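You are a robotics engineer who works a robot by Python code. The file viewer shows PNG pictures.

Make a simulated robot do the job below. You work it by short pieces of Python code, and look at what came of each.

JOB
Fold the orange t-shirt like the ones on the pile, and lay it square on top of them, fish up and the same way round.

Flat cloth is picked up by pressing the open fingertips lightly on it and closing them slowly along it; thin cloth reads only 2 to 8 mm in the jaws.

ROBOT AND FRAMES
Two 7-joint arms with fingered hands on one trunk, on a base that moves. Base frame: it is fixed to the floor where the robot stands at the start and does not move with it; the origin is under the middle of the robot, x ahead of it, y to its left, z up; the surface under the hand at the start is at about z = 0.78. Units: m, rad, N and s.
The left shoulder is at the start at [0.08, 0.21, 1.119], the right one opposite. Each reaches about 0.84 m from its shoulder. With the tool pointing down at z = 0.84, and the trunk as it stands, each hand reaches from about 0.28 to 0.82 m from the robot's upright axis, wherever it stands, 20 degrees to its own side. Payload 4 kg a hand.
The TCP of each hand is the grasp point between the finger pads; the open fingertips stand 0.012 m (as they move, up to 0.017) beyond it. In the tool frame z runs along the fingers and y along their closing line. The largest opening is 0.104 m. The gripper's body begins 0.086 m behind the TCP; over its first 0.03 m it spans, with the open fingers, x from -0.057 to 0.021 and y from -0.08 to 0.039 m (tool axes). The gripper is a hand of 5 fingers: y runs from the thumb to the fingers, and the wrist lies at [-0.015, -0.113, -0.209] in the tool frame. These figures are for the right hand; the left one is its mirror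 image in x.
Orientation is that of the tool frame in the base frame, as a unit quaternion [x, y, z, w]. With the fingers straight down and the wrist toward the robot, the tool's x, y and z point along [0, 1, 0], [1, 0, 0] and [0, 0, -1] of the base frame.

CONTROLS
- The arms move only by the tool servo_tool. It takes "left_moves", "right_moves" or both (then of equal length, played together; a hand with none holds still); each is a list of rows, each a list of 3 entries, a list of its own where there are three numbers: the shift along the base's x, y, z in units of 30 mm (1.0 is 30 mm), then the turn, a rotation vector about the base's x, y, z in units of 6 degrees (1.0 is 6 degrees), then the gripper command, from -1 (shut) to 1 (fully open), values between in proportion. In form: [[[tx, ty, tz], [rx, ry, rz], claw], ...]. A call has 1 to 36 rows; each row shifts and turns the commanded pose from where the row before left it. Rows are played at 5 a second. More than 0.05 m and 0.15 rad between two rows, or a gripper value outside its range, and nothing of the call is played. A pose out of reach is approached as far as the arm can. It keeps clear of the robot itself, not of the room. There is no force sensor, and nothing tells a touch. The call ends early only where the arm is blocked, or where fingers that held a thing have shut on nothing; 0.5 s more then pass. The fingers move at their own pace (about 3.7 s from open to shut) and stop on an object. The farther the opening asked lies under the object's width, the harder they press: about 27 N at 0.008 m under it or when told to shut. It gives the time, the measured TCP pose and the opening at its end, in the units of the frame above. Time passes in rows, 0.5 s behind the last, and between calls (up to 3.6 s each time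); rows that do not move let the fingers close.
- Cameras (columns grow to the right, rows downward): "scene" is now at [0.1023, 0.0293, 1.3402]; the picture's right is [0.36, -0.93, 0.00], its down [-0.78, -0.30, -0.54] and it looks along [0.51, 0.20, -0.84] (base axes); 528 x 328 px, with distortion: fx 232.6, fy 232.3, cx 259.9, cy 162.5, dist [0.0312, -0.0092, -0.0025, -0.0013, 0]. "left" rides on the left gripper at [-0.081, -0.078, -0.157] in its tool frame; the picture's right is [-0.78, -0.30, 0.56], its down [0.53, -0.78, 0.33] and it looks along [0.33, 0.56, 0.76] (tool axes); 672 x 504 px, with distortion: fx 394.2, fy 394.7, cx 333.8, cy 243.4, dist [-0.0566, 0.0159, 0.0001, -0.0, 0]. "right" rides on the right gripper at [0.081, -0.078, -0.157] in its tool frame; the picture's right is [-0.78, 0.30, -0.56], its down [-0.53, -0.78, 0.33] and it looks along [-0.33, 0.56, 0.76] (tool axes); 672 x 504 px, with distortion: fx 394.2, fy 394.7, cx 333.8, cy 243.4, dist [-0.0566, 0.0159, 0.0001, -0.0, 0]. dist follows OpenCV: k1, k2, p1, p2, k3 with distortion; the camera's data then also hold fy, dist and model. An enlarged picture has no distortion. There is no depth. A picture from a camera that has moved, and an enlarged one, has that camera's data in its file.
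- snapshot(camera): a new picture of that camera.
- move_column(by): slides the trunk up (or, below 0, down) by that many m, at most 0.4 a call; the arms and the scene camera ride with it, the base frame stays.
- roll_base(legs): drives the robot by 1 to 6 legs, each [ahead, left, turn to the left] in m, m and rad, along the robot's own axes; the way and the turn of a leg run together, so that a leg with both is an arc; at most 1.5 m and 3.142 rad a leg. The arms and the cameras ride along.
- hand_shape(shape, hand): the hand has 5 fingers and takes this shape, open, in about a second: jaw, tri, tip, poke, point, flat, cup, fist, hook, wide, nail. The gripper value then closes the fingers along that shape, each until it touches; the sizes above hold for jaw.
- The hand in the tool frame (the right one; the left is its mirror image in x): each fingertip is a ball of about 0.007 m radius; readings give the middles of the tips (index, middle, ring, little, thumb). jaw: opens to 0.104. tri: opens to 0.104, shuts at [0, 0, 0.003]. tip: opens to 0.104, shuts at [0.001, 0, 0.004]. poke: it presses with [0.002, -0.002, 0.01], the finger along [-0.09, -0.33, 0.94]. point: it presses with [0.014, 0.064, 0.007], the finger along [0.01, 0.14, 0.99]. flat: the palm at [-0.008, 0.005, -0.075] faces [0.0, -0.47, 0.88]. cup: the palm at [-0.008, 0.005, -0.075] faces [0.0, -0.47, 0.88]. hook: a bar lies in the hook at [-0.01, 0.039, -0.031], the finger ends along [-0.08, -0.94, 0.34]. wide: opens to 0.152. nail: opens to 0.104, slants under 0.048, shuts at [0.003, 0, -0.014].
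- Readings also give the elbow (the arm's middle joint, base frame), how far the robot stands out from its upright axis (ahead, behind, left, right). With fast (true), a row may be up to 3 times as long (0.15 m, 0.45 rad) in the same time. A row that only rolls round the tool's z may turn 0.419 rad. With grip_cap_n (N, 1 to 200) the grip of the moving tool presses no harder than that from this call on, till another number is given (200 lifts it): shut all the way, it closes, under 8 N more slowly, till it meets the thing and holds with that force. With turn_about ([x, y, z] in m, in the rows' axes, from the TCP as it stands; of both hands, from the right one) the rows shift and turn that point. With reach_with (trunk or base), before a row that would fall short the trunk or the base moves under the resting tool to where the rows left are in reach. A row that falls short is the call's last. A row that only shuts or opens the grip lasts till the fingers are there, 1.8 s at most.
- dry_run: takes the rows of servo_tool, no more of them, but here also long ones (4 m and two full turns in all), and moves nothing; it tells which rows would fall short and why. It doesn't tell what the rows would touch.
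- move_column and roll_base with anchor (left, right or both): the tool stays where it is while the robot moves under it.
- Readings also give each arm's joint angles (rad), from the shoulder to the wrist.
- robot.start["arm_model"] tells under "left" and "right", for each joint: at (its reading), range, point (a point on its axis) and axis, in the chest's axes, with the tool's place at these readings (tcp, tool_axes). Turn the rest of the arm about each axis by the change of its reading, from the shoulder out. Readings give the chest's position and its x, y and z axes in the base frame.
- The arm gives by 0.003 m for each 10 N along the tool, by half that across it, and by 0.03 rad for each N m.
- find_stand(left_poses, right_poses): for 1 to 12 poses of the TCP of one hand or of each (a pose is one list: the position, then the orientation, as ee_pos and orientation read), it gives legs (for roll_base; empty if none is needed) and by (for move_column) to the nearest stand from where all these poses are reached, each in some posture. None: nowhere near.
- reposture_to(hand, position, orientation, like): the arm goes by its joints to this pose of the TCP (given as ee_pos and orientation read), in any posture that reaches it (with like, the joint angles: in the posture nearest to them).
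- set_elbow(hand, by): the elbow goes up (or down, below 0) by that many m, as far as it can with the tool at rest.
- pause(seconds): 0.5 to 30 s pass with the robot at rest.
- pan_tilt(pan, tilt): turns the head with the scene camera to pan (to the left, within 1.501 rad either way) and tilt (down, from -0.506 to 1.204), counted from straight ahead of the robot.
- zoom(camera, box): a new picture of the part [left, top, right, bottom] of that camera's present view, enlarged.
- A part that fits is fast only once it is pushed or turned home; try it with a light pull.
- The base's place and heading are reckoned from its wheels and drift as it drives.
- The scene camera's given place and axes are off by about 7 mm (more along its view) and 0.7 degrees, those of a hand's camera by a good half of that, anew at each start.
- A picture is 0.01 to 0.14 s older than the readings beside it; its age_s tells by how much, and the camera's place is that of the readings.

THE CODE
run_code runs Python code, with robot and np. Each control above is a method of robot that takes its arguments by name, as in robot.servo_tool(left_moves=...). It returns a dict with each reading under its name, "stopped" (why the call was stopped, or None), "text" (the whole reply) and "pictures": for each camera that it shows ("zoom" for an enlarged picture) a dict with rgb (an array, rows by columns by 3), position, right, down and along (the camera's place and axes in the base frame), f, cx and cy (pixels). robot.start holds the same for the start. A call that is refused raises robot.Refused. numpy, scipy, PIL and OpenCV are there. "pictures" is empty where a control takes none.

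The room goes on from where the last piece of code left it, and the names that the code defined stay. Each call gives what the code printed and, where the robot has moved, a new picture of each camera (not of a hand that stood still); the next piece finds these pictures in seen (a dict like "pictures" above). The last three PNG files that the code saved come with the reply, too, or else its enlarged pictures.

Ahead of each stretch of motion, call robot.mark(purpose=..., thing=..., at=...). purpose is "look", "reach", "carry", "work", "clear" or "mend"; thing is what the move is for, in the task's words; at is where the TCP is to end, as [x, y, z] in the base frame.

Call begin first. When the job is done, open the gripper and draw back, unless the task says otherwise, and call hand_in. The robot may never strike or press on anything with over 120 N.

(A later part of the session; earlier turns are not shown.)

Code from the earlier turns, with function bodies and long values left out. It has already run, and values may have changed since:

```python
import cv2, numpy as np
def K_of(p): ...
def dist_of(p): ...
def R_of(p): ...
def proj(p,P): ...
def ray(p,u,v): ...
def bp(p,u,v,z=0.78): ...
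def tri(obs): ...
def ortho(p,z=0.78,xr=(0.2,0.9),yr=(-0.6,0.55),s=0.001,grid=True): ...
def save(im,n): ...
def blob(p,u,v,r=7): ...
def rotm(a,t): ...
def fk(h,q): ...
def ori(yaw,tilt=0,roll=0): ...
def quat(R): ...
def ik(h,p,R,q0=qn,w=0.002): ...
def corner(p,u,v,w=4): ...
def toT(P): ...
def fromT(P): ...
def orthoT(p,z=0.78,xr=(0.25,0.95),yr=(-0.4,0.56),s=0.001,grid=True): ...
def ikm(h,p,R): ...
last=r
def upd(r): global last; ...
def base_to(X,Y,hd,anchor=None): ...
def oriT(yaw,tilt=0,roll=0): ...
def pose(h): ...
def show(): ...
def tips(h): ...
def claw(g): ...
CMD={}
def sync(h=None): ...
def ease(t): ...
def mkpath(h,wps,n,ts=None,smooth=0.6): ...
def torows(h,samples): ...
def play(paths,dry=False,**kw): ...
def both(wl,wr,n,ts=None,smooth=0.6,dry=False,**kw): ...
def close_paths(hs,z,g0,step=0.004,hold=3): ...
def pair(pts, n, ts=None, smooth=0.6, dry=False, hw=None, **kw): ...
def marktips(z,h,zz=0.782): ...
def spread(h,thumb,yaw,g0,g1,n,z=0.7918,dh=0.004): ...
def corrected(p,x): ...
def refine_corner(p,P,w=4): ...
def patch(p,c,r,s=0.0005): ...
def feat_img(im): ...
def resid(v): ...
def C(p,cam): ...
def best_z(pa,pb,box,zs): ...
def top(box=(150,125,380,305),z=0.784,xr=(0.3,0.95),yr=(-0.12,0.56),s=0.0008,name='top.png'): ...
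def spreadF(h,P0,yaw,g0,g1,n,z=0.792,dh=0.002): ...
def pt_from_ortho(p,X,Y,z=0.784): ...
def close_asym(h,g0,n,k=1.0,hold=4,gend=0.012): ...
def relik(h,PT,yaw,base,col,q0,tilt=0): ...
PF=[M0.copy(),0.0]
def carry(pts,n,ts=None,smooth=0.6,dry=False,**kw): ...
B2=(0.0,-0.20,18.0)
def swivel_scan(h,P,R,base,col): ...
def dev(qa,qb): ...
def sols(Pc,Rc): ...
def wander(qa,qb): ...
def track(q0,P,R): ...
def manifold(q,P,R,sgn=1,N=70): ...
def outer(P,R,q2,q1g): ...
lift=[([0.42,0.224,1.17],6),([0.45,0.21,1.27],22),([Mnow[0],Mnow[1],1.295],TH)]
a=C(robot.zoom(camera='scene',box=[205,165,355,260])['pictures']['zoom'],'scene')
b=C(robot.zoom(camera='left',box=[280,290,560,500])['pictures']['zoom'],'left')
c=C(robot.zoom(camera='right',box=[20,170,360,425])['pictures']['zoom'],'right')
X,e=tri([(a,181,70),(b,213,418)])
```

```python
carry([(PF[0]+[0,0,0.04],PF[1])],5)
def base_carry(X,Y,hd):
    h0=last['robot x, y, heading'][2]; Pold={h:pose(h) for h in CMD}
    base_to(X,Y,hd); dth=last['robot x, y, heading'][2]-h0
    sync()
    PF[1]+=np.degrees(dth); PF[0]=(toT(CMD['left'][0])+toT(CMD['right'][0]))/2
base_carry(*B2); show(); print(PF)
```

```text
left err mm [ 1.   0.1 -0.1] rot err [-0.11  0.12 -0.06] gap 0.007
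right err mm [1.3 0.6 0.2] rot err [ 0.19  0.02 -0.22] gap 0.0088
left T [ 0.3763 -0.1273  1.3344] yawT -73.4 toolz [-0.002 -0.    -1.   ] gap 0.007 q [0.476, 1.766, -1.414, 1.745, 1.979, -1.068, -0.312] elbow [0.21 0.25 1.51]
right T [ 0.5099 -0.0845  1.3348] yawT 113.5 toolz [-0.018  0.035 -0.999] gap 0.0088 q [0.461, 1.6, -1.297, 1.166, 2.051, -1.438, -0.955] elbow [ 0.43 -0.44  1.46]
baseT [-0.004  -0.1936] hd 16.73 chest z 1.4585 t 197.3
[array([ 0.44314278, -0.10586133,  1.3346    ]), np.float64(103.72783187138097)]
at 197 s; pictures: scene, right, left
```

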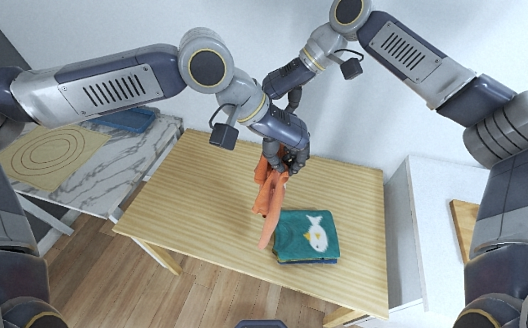

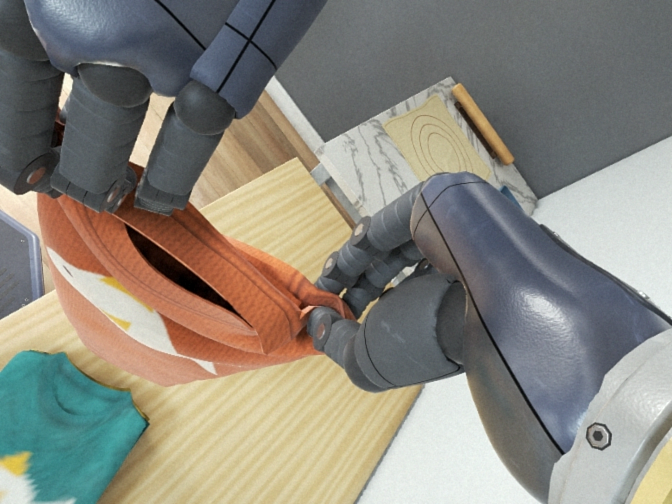

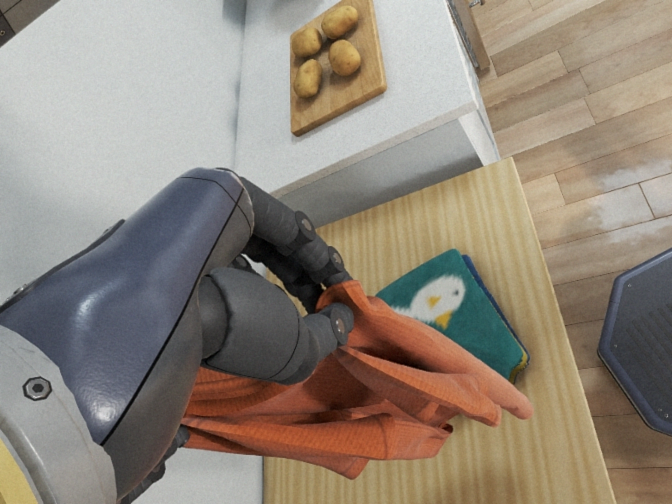

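```python
S16=dict(seen)
a=C(robot.zoom(camera='scene',box=[200,160,360,270])['pictures']['zoom'],'scene')
b=C(robot.zoom(camera='left',box=[280,290,560,500])['pictures']['zoom'],'left')
c=C(robot.zoom(camera='left',box=[170,330,400,502])['pictures']['zoom'],'left')
for h in ('left','right'): print(last[h+'_fingertips'])
```

```text
[[-0.0062, 0.0108, 0.0039], [0.0122, 0.01, 0.0034], [0.0283, 0.0056, -0.0007], [0.043, 0.0086, -0.012], [0.0013, -0.003, 0.0011]]
[[0.0059, 0.0108, 0.0042], [-0.0113, 0.0098, 0.0028], [-0.0288, 0.0065, -0.0004], [-0.0434, 0.0094, -0.0119], [0.0019, -0.0034, 0.0011]]
at 199 s; pictures: 213_zoom.png, 214_zoom.png, 215_zoom.png
```

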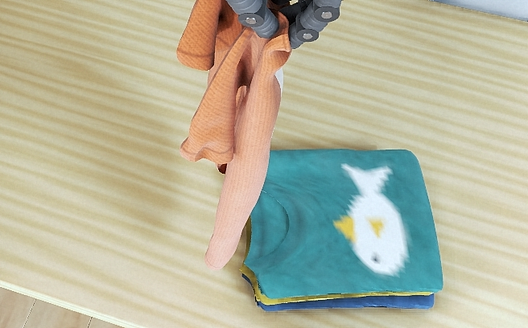

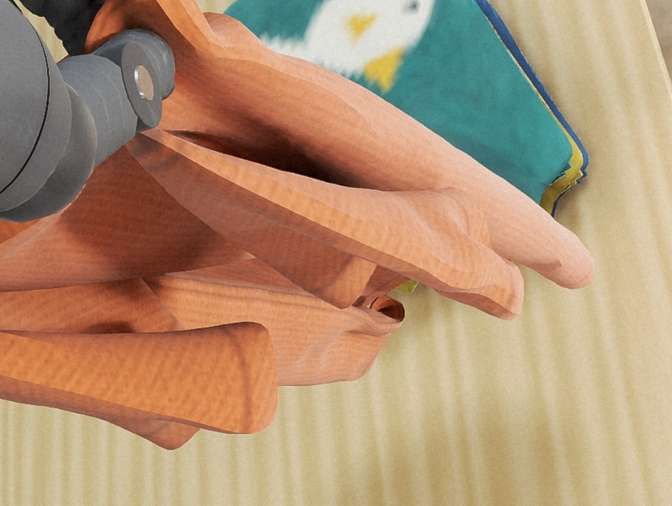

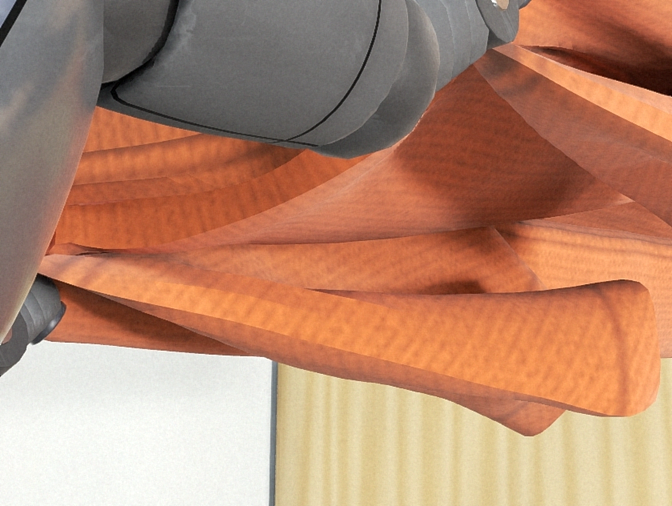

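```python
AXd=107.3; ax=np.array([np.cos(np.radians(AXd)),np.sin(np.radians(AXd)),0]); lat=np.array([ax[1],-ax[0],0])
def pf(P,o=None):
    d=toT(P)-(PF[0] if o is None else o); return np.round([d@ax,d@lat,toT(P)[2]],3)
for n,(ua,ub) in dict(tip1=((184,152),(512,317)),tip2=((232,158),(517,268)),tip3=((205,158),(500,300)),nearfold=((216,263),(585,282)),rtip=((200,66),(268,425)),rcuff=((179,52),(172,447))).items():
    X,e=tri([(a,*ua),(b,*ub)]); print(n,pf(X),np.round(e,4))
print('left hand',pf(pose('left')[0]),'right',pf(pose('right')[0]))
print('cams',pf(a['position']),pf(b['position']))
im=b['rgb'].copy()
for l,col in ((-0.095,(0,0,255)),(-0.07,(0,255,0))):
    for al in (0,0.04):
        pts=[fromT(PF[0]*[1,1,0]+ax*al+lat*l+[0,0,z]) for z in np.arange(1.3,0.84,-0.05)]
        for u,v in proj(b,pts): cv2.circle(im,(int(u),int(v)),2,col,-1)
save(im,'b.png')
d=C(robot.zoom(camera='scene',box=[235,165,323,220])['pictures']['zoom'],'scene'); save(d['rgb'],'d.png')
```

```text
tip1 [ 0.063 -0.08   1.179] [0.0006 0.0006]
tip2 [ 0.038 -0.085  1.171] [0.0143 0.0143]
tip3 [ 0.051 -0.071  1.147] [0.0055 0.0055]
nearfold [ 0.037 -0.055  0.843] [0.0049 0.0049]
rtip [0.055 0.04  1.123] [0.0069 0.0069]
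rcuff [0.063 0.068 1.128] [0.0115 0.0115]
left hand [-1.000e-03 -7.000e-02  1.334e+00] right [1.000e-03 7.000e-02 1.335e+00]
cams [ 0.049 -0.349  1.693] [ 0.083 -0.15   1.496]
at 199 s; pictures: b.png, d.png
```

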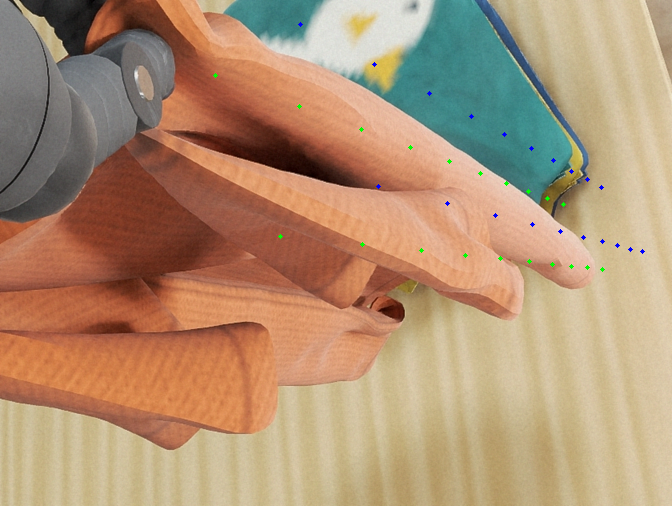

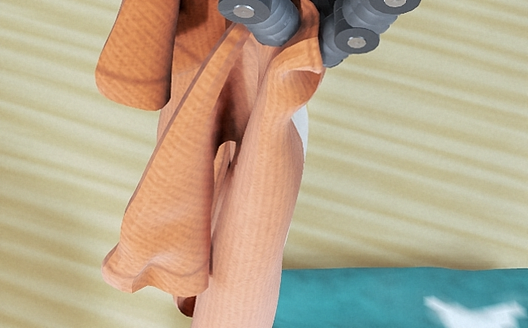

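```python
pp=C(robot.zoom(camera='scene',box=[245,195,365,275])['pictures']['zoom'],'scene')
save(orthoT(pp,0.836,(0.30,0.66),(-0.40,0.0),0.0005),'c.png')
save(orthoT(C(S16['right'],'right'),0.836,(0.30,0.66),(-0.40,0.0),0.0005),'d.png')
save(orthoT(C(S16['left'],'left'),0.836,(0.30,0.66),(-0.40,0.0),0.0005),'e.png')
for z in (0.87,0.885):
    print(z,[pf(bp(b,u,v,z)) for u,v in [(588,278),(400,315),(368,375)]],pf(bp(a,216,265,z)))
```

```text
0.87 [array([ 0.043, -0.063,  0.87 ]), array([0.02, 0.05, 0.87]), array([0.044, 0.086, 0.87 ])] [ 0.033 -0.066  0.87 ]
0.885 [array([ 0.044, -0.065,  0.885]), array([0.022, 0.046, 0.885]), array([0.045, 0.081, 0.885])] [ 0.033 -0.071  0.885]
at 199 s; pictures: c.png, d.png, e.png
```

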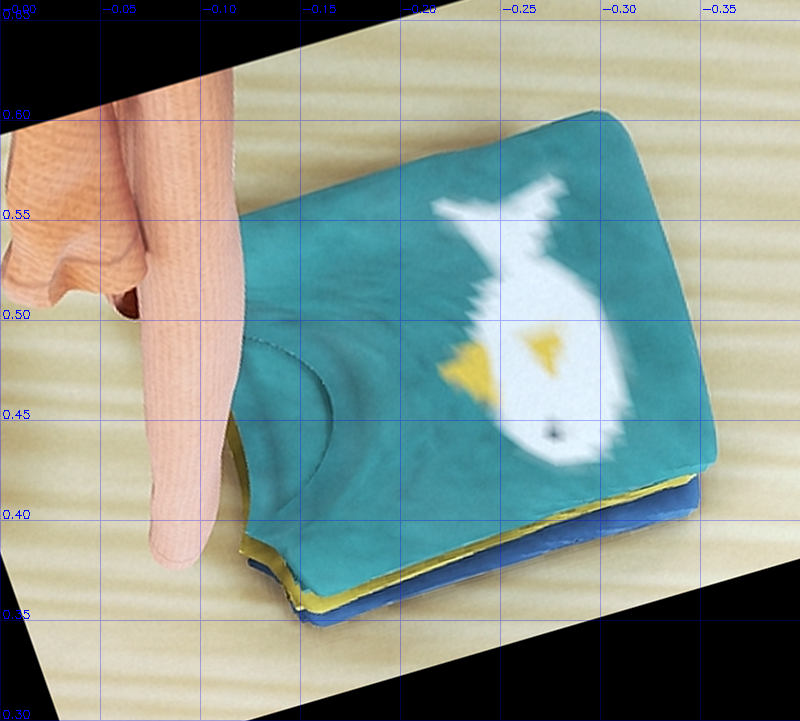

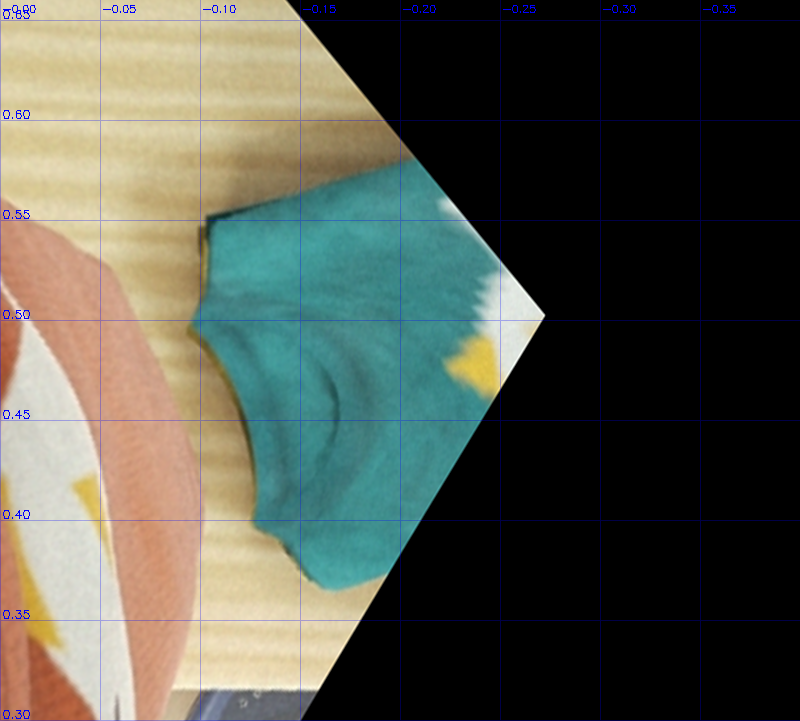

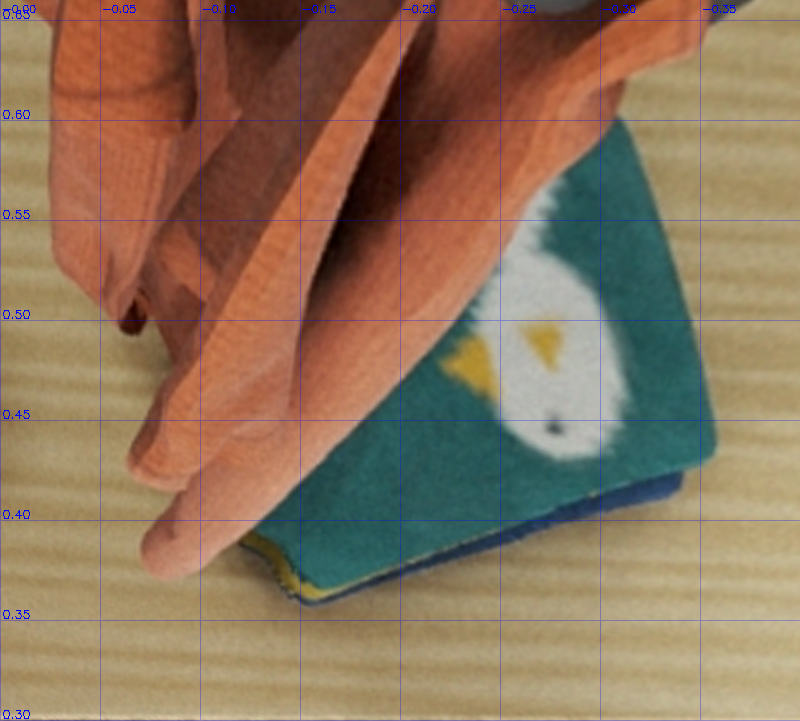

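```python
AXd=106.5; ax=np.array([np.cos(np.radians(AXd)),np.sin(np.radians(AXd)),0]); lat=np.array([ax[1],-ax[0],0])
C0=np.array([0.4495,-0.108,0])
def W(s,l,z): return C0-ax*s+lat*l+np.array([0,0,z])
THP=104.0
st1=[(W(0.035,-0.005,1.29),THP),(W(0.09,-0.005,1.228),THP),(W(0.15,-0.004,1.165),THP)]
st2=[(W(0.245,0,1.065),THP)]
st3=[(W(0.17,0.02,1.02),THP),(W(0.09,0.005,0.94),THP),(W(0.04,0,0.885),THP)]
carry(st1+st2+st3,30,dry=True)
```

```text
max step 0.033 rot 0.006
every row is in reach
left fingertips at the last pose, as now bent (base frame): [[0.369, -0.221, 0.881], [0.385, -0.217, 0.882], [0.401, -0.21, 0.885], [0.416, -0.209, 0.897], [0.373, -0.206, 0.885]]
right fingertips at the last pose, as now bent (base frame): [[0.5, -0.172, 0.882], [0.517, -0.168, 0.883], [0.534, -0.166, 0.885], [0.548, -0.159, 0.898], [0.509, -0.185, 0.884]]
at 199 s; pictures: scene
```

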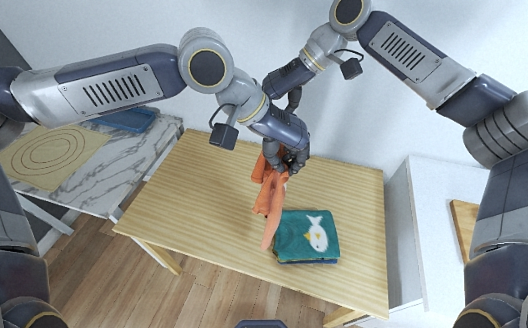

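```python
robot.mark(purpose='carry',thing='orange t-shirt, lower half onto the pile',at=fromT(W(0.245,0,1.065)).tolist())
carry(st1,16)
def pileframe(p,z,sr=(-0.08,0.32),lr=(-0.16,0.16),s=0.0005):
    # picture: collar end left, far side up
    S,Lt=np.meshgrid(np.arange(sr[0],sr[1],s),np.arange(lr[1],lr[0],-s))
    P=C0[None]-S.reshape(-1,1)*ax+Lt.reshape(-1,1)*lat+[0,0,z]
    uv=proj(p,fromT(P)).reshape(S.shape+(2,)).astype(np.float32)
    im=cv2.remap(np.ascontiguousarray(p['rgb']),uv[...,0],uv[...,1],cv2.INTER_CUBIC); ov=im.copy()
    for v in np.arange(-0.05,0.31,0.05):
        c_=int((v-sr[0])/s); cv2.line(ov,(c_,0),(c_,im.shape[0]),(0,0,255),1); cv2.putText(im,'%.2f'%v,(c_+2,12),0,0.4,(0,0,255),1)
    for v in np.arange(-0.15,0.16,0.05):
        r_=int((lr[1]-v)/s); cv2.line(ov,(0,r_),(im.shape[1],r_),(0,0,255),1); cv2.putText(im,'%.2f'%v,(2,r_-2),0,0.4,(0,0,255),1)
    return cv2.addWeighted(im,0.75,ov,0.25,0)
a=C(robot.zoom(camera='scene',box=[225,180,375,280])['pictures']['zoom'],'scene'); save(a['rgb'],'a.png')
save(pileframe(a,0.842),'b.png')
```

```text
left err mm [-0.7  0.4 -0.4] rot err [0.07 0.25 0.08] gap 0.007
right err mm [-0.5  0.8  0.5] rot err [-0.29  0.08 -0.09] gap 0.0088
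at 204 s; pictures: scene, right, left, a.png, b.png
```

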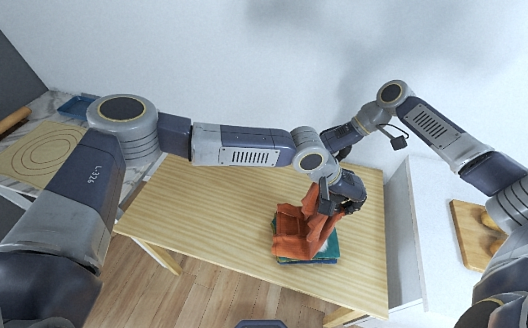

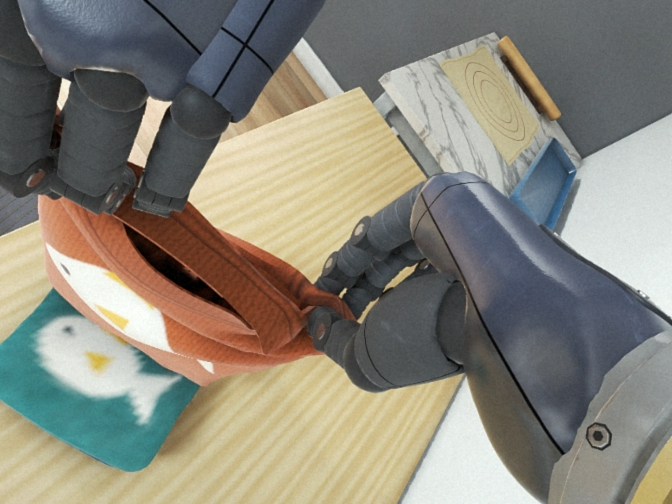

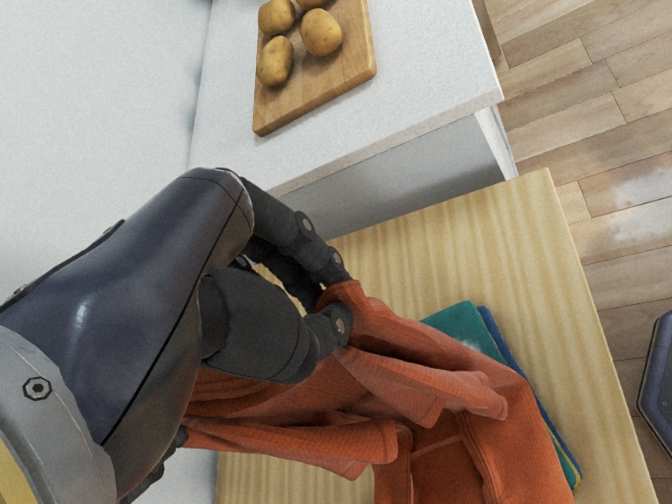

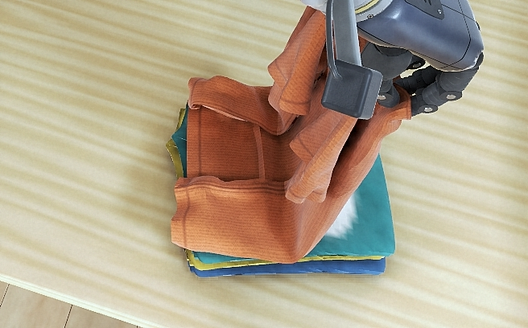

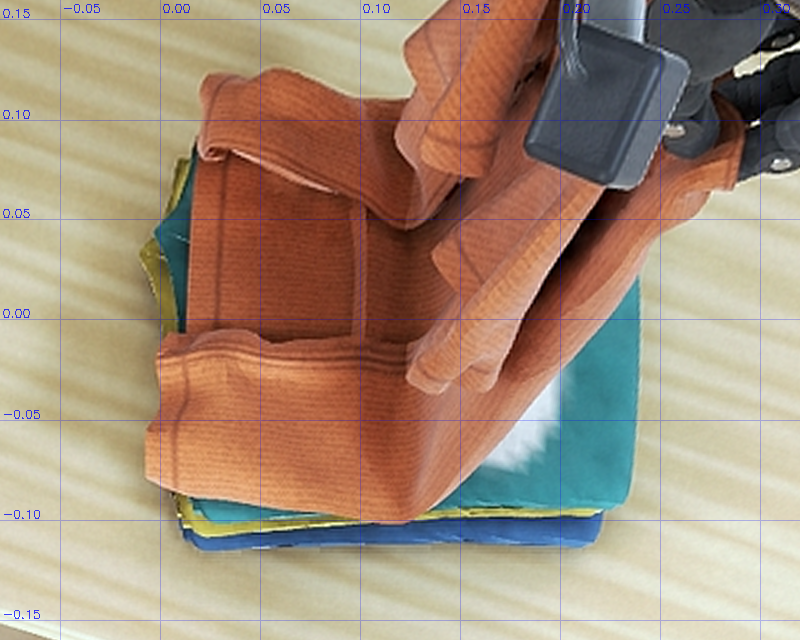

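```python
S17=dict(seen)
b=C(robot.zoom(camera='left',box=[340,320,590,504])['pictures']['zoom'],'left')
d=C(robot.zoom(camera='scene',box=[255,195,343,250])['pictures']['zoom'],'scene')
save(b['rgb'],'b.png'); save(d['rgb'],'d.png'); save(pileframe(b,0.85),'e.png')
```

```text
at 204 s; pictures: b.png, d.png, e.png
```

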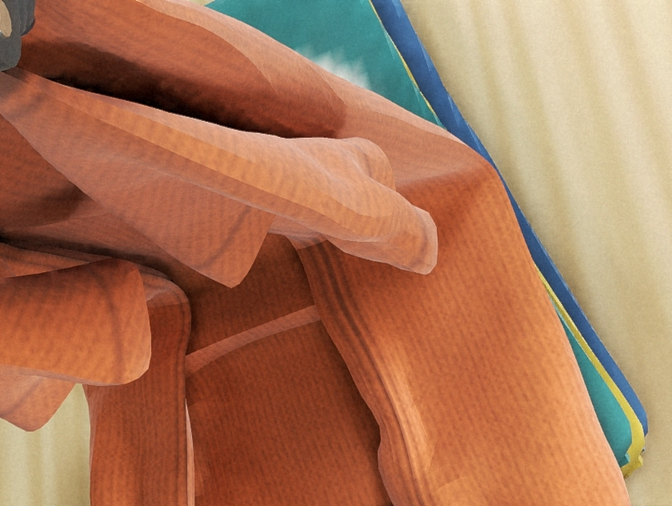

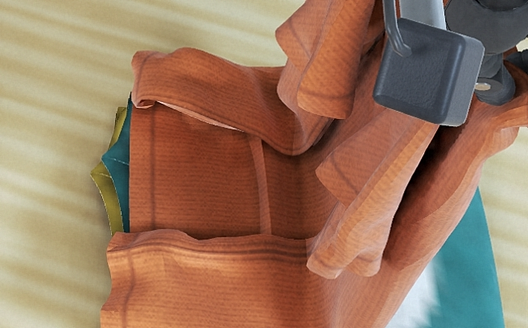

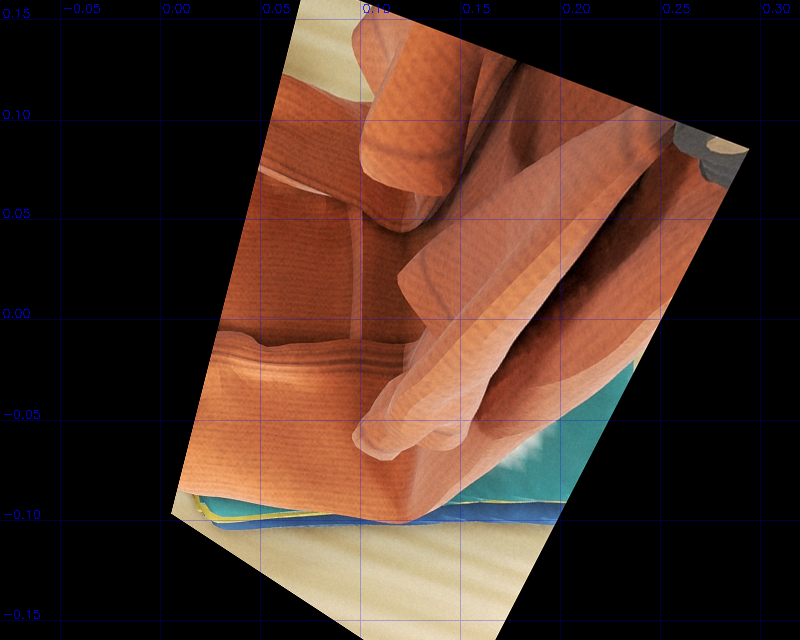

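```python
carry([(W(0.262,-0.004,1.068),THP)],10)
a=C(robot.zoom(camera='scene',box=[235,180,385,280])['pictures']['zoom'],'scene'); save(a['rgb'],'a.png')
save(pileframe(a,0.845),'b.png'); show()
```

```text
left err mm [-0.8  0.3  0.5] rot err [ 0.07  0.25 -0.03] gap 0.007
right err mm [-1.   1.   0.5] rot err [ 0.02 -0.19 -0.1 ] gap 0.0088
left T [ 0.4526 -0.3817  1.0685] yawT -73.0 toolz [-0.004  0.001 -1.   ] gap 0.007 q [-0.513, 1.26, -1.695, 0.752, 1.7, -0.649, -0.417] elbow [ 0.3  -0.01  1.37]
right T [ 0.5858 -0.3377  1.0685] yawT 113.9 toolz [-0.011  0.032 -0.999] gap 0.0088 q [0.808, 1.166, -1.457, 0.726, 1.88, -1.506, -1.864] elbow [ 0.36 -0.53  1.34]
baseT [-0.004  -0.1936] hd 16.73 chest z 1.4575 t 207.1
at 207 s; pictures: scene, right, left, a.png, b.png
```

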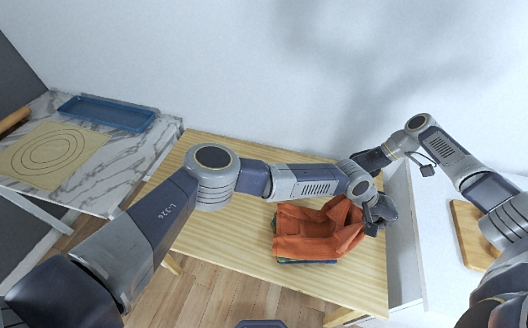

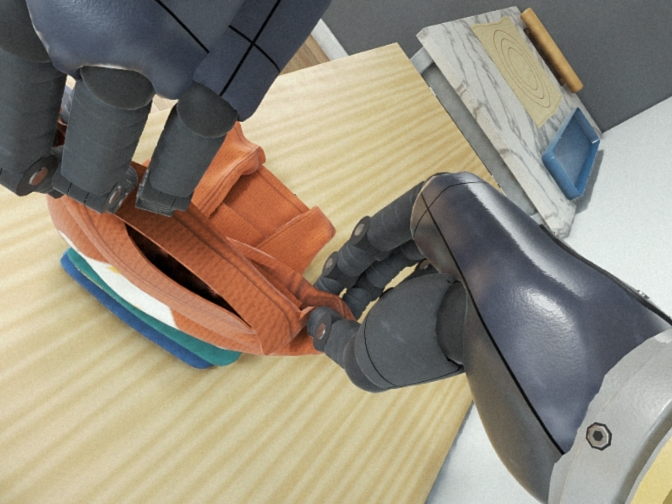

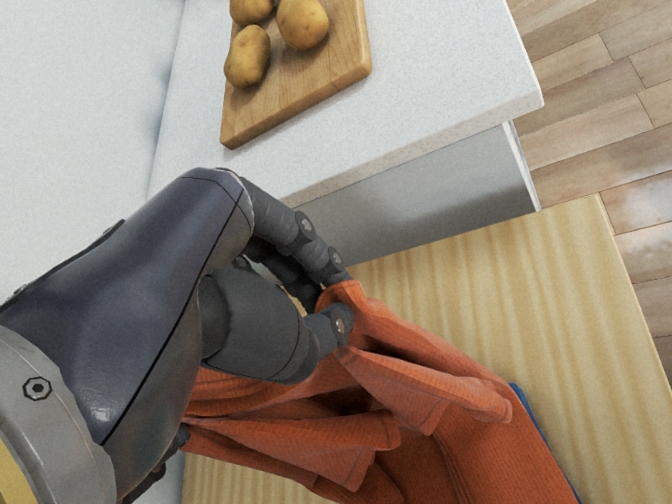

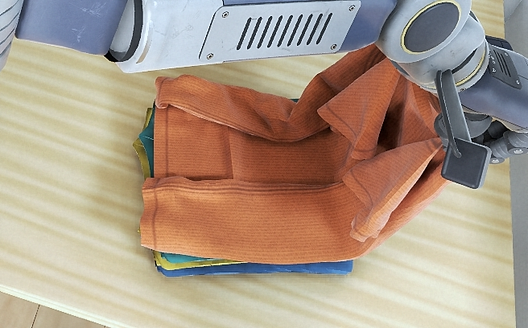

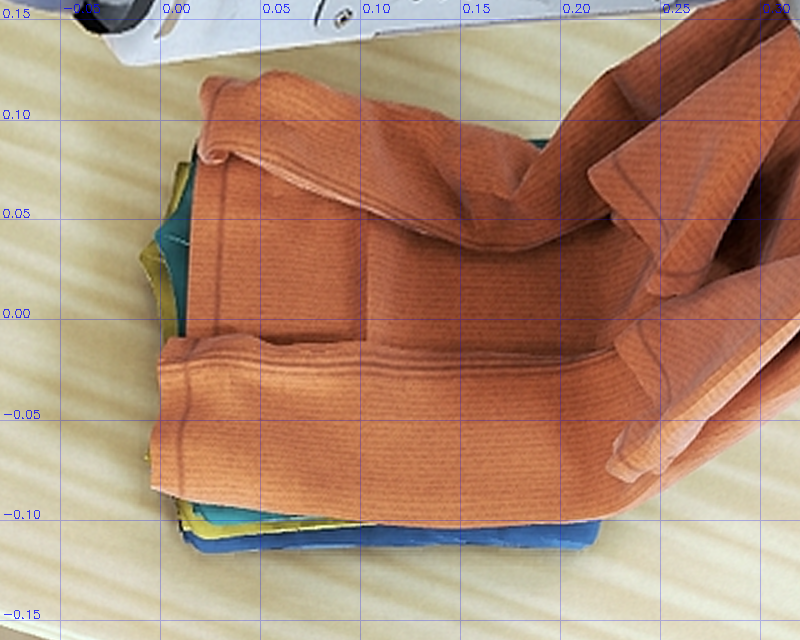

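```python
robot.mark(purpose='work',thing='orange t-shirt, fold the chest over the lower half',at=fromT(W(0.04,0,0.89)).tolist())
st3=[(W(0.22,0.026,1.052),THP),(W(0.16,0.034,1.005),THP),(W(0.125,0.028,0.972),THP)]
carry(st3,14)
a=C(robot.zoom(camera='scene',box=[235,180,385,280])['pictures']['zoom'],'scene'); save(a['rgb'],'a.png')
save(pileframe(a,0.85),'b.png'); show()
```

```text
left err mm [-0.6  0.9  0.1] rot err [ 0.07  0.25 -0.03] gap 0.007
right err mm [-0.9  1.6  0.1] rot err [ 0.02 -0.19 -0.1 ] gap 0.0088
left T [ 0.4446 -0.2407  0.9721] yawT -73.0 toolz [-0.004  0.001 -1.   ] gap 0.007 q [-0.117, 1.04, -1.773, 0.923, 1.684, -0.548, -0.712] elbow [0.27 0.09 1.31]
right T [ 0.5777 -0.1966  0.9721] yawT 113.9 toolz [-0.011  0.032 -0.999] gap 0.0088 q [0.375, 1.021, -1.393, 0.4, 1.899, -1.271, -1.906] elbow [ 0.38 -0.41  1.3 ]
baseT [-0.004  -0.1936] hd 16.73 chest z 1.4589 t 210.9
at 211 s; pictures: scene, right, left, a.png, b.png
```

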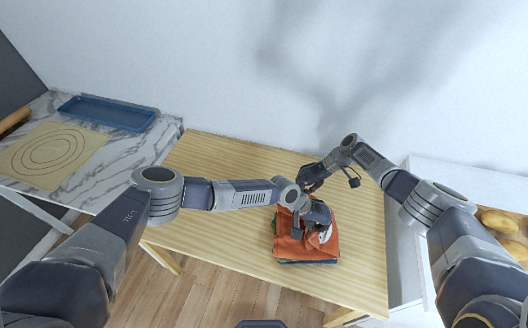

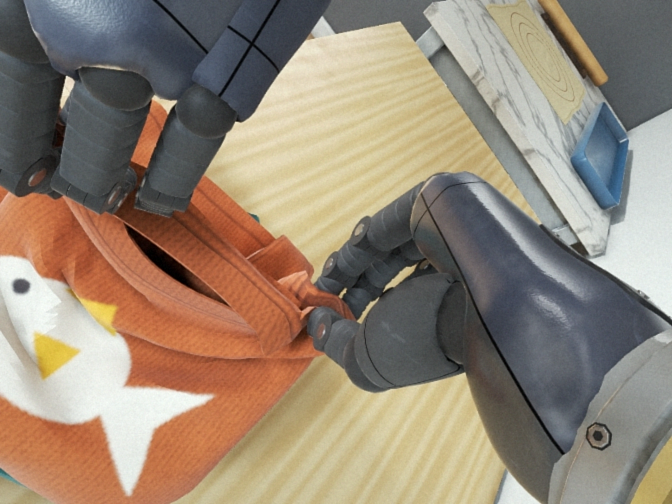

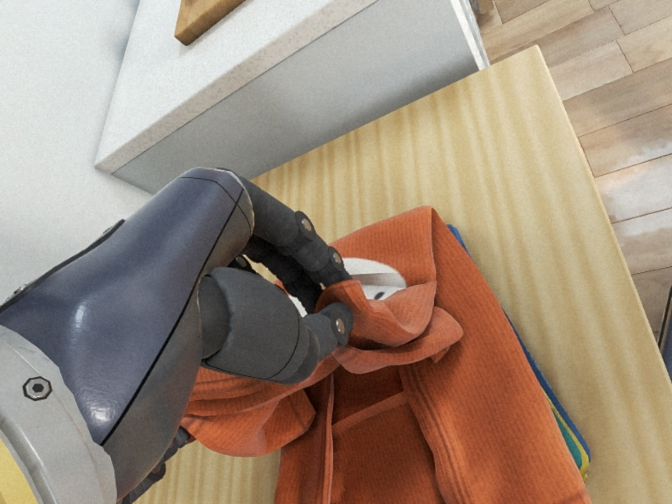

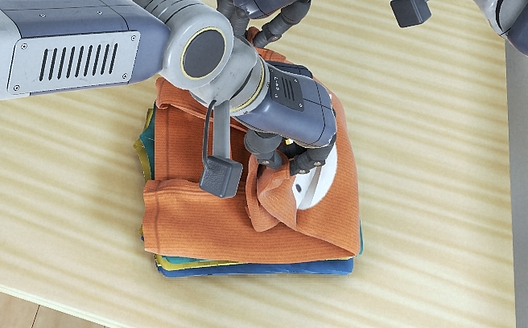

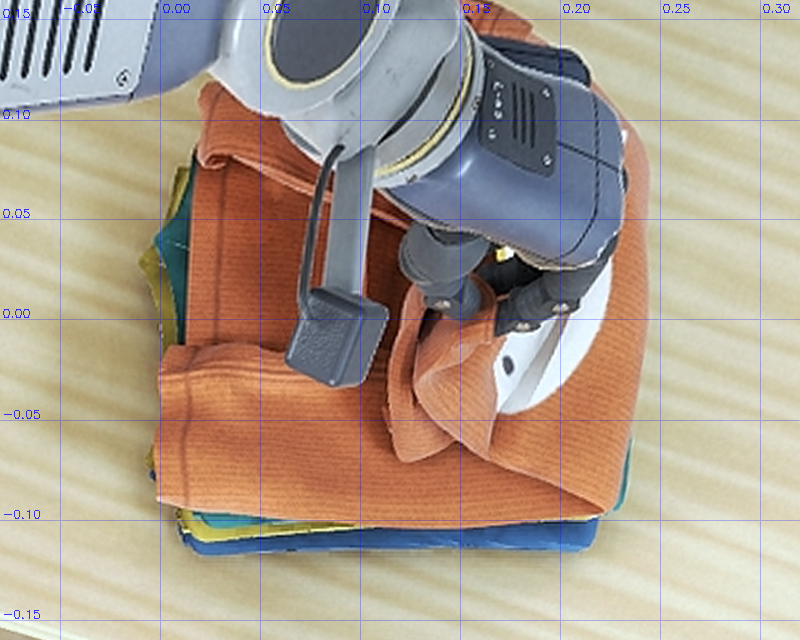

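```python
upd(robot.move_column(by=-0.14,anchor='both')); sync()
PF[0]=(toT(CMD['left'][0])+toT(CMD['right'][0]))/2
carry([(W(0.082,0.010,0.945),THP),(W(0.045,0.0,0.905),THP)],10)
a=C(robot.zoom(camera='scene',box=[235,160,405,285])['pictures']['zoom'],'scene'); save(a['rgb'],'a.png')
save(pileframe(a,0.86),'b.png'); show()
```

```text
left err mm [-0.2  0.4 -0.3] rot err [-0.29 -0.29 -0.03] gap 0.007
right err mm [-0.2  0.2 -0.6] rot err [-0.04  0.03 -0.09] gap 0.0088
left T [ 0.3954 -0.1725  0.9047] yawT -73.0 toolz [ 0.005 -0.005 -1.   ] gap 0.007 q [0.246, 1.225, -1.944, 1.447, 1.51, -0.552, -0.415] elbow [0.25 0.19 1.22]
right T [ 0.5288 -0.1293  0.9044] yawT 113.9 toolz [-0.015  0.031 -0.999] gap 0.0088 q [0.503, 1.086, -1.524, 0.925, 1.85, -1.164, -1.47] elbow [ 0.39 -0.45  1.18]
baseT [-0.004  -0.1936] hd 16.73 chest z 1.3183 t 216.6
at 217 s; pictures: scene, right, left, a.png, b.png
```

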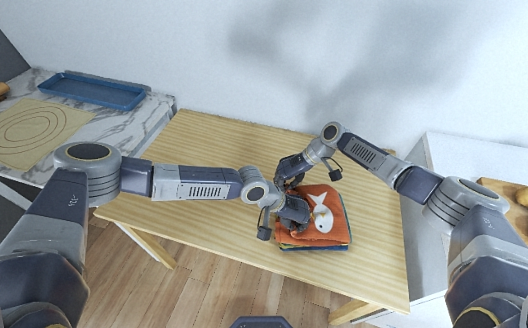

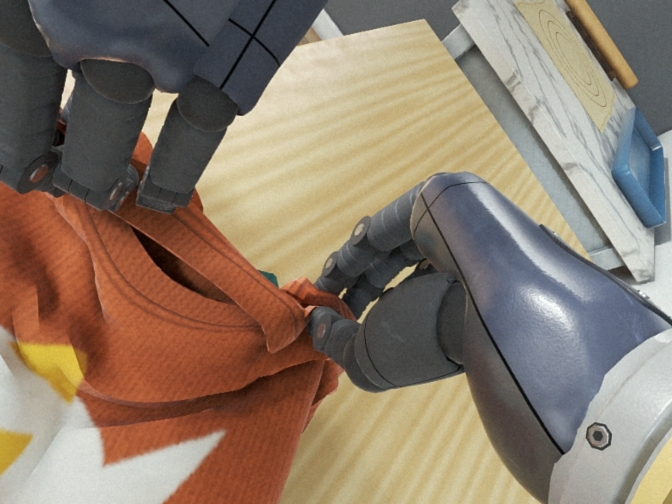

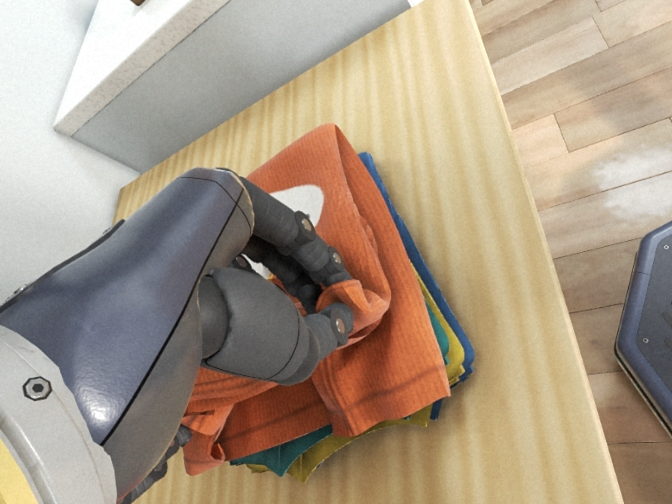

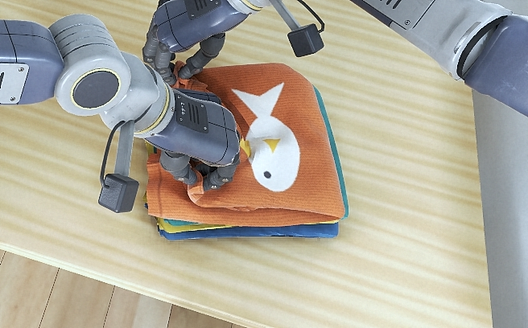

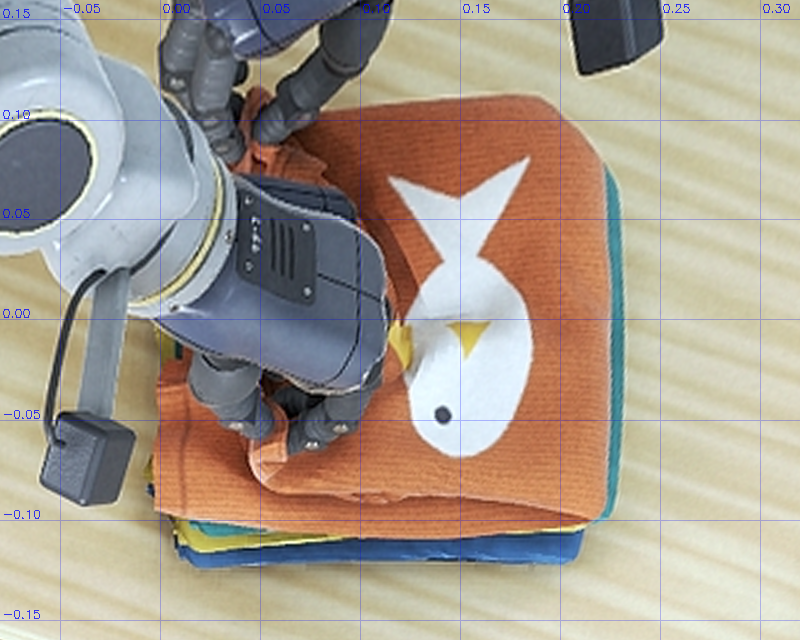

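```python
def tiltlat(R,deg): return rotm(fromT(lat),np.radians(deg))@R
RL,RRt=CMD['left'][1].copy(),CMD['right'][1].copy()
print(np.round(toT(tiltlat(RL,-12)[:,2])@ax,2))
sg=-1 if toT(tiltlat(RL,-12)[:,2])@ax<0 else 1
PL=toT(CMD['left'][0]);PR=toT(CMD['right'][0])
dL=ax*0.010-lat*0.009; dR=ax*0.010-lat*0.002
PL1=PL+dL;PL1[2]=0.881; PR1=PR+dR;PR1[2]=0.883
both([(PL1,tiltlat(RL,sg*12),None)],[(PR1,tiltlat(RRt,sg*12),None)],6)
a=C(robot.zoom(camera='scene',box=[235,160,405,285])['pictures']['zoom'],'scene'); save(pileframe(a,0.86),'b.png')
```

```text
-0.21
left err mm [-0.   1.1 -1.1] rot err [ 0.06 -0.24  0.06] gap 0.007
right err mm [-0.1  0.4  0.1] rot err [ 0.02  0.08 -0.25] gap 0.0088
at 219 s; pictures: scene, right, left, b.png
```

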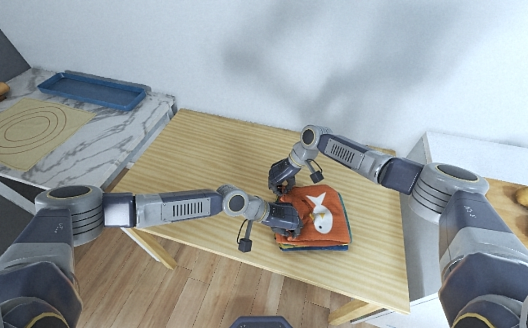

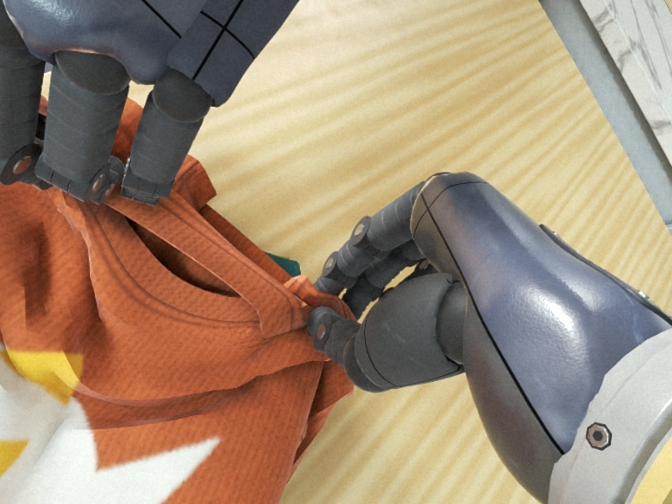

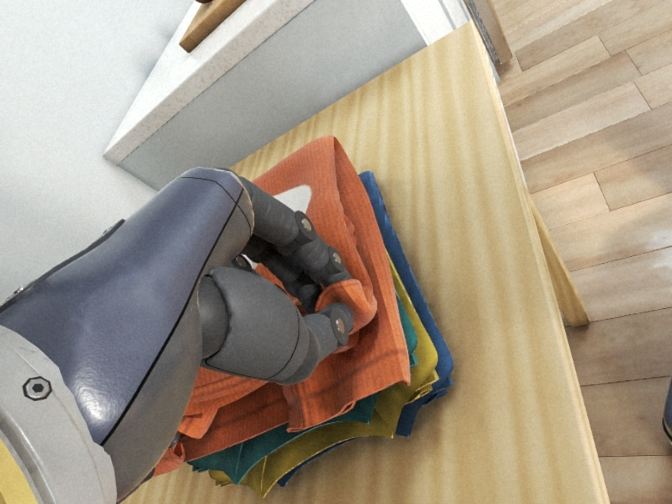

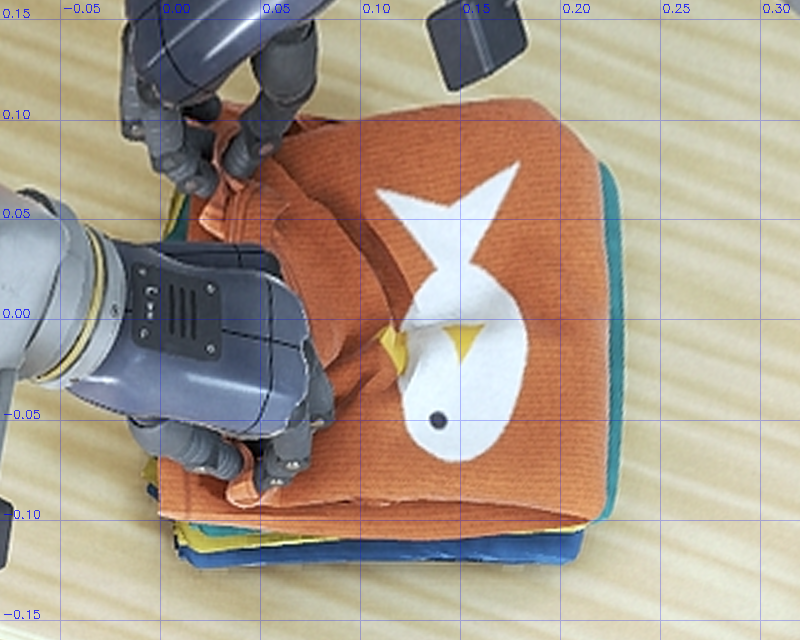

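```python
robot.mark(purpose='clear',thing='orange t-shirt, shoulders',at=fromT(W(0.005,0,0.885)).tolist())
PL=toT(CMD['left'][0]);PR=toT(CMD['right'][0])
both([(PL+ax*0.027+[0,0,0.003],RL,0.058)],[(PR+ax*0.027+[0,0,0.003],RRt,0.058)],11,smooth=0)
a=C(robot.zoom(camera='scene',box=[235,160,405,285])['pictures']['zoom'],'scene'); save(pileframe(a,0.86),'b.png')
b=robot.zoom(camera='left',box=[180,180,480,480])['pictures']['zoom']; save(b['rgb'],'l.png')
c=robot.zoom(camera='right',box=[0,130,460,500])['pictures']['zoom']; save(c['rgb'],'r.png')
```

```text
left err mm [ 0.2  0.5 -1. ] rot err [-0.09 -0.14 -0.03] gap 0.057
right err mm [-0.1  0.   0.1] rot err [-0.24  0.33 -0.09] gap 0.057
at 221 s; pictures: scene, right, left, b.png, l.png, r.png
```

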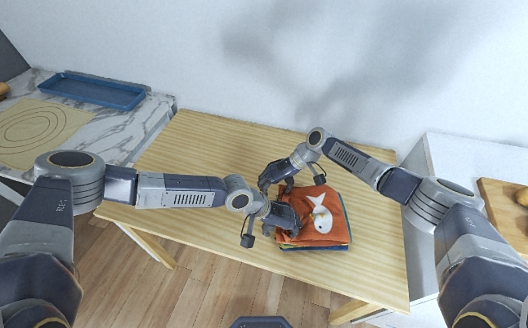

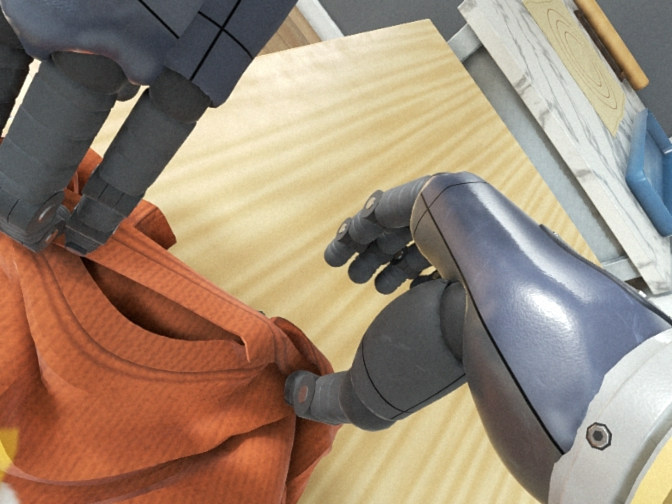

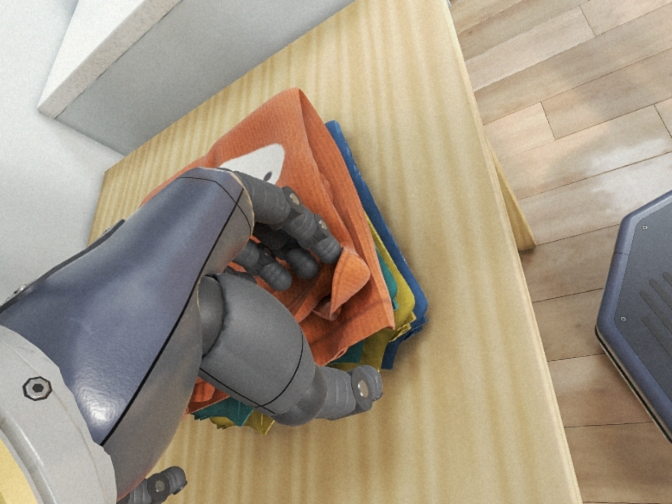

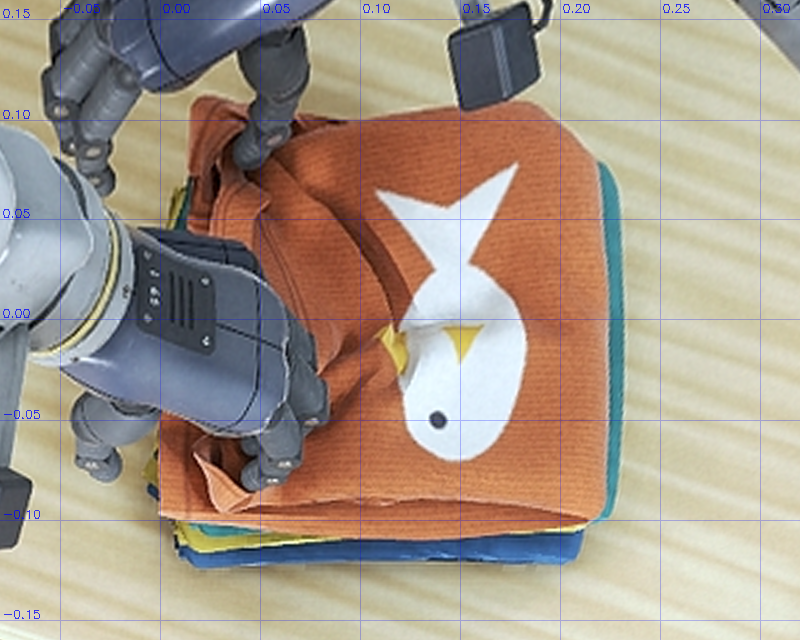

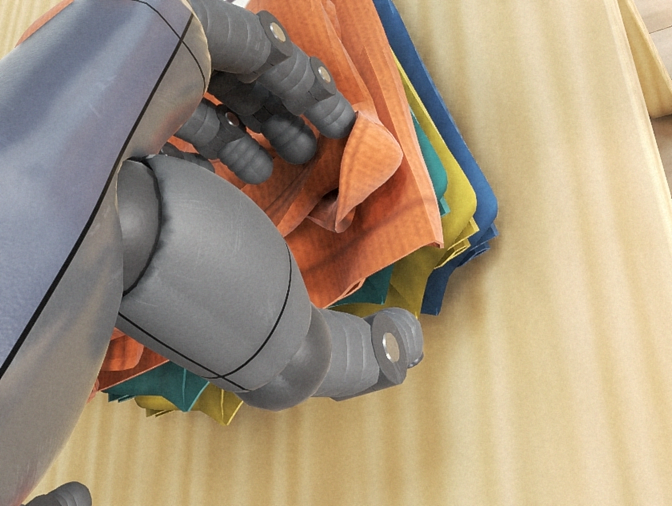

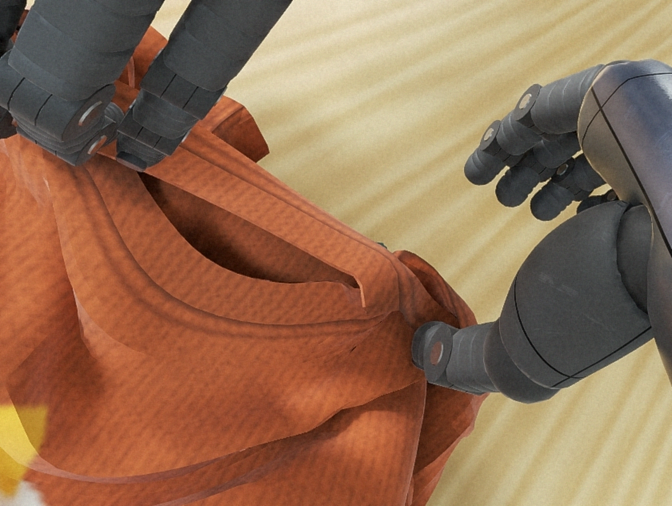

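```python
PL=toT(CMD['left'][0]);PR=toT(CMD['right'][0])
wl=[(PL+ax*0.03+[0,0,0.003],None,None),(PL+ax*0.06+[0,0,0.03],None,0.04),(PL+ax*0.15+[0,0,0.08],None,0.03)]
wr=[(PR+ax*0.025+[0,0,0.003],None,None),(PR+ax*0.04+[0,0,0.03],None,0.04),(PR+ax*0.0-lat*0.02+[0,0,0.075],oriT(107,2),0.02)]
both(wl,wr,14,ts=[0.35,0.6,1],smooth=0.4)
def view(z=0.862):
    a=C(robot.zoom(camera='scene',box=[245,165,385,270])['pictures']['zoom'],'scene'); save(a['rgb'],'a.png'); save(pileframe(a,z),'b.png'); return a
a=view()
```

```text
left err mm [-0.2  0.4 -1.1] rot err [-0.22 -0.05  0.08] gap 0.029
right err mm [0.3 0.5 0. ] rot err [-0.05  0.04 -0.14] gap 0.0199
at 225 s; pictures: scene, right, left, a.png, b.png
```

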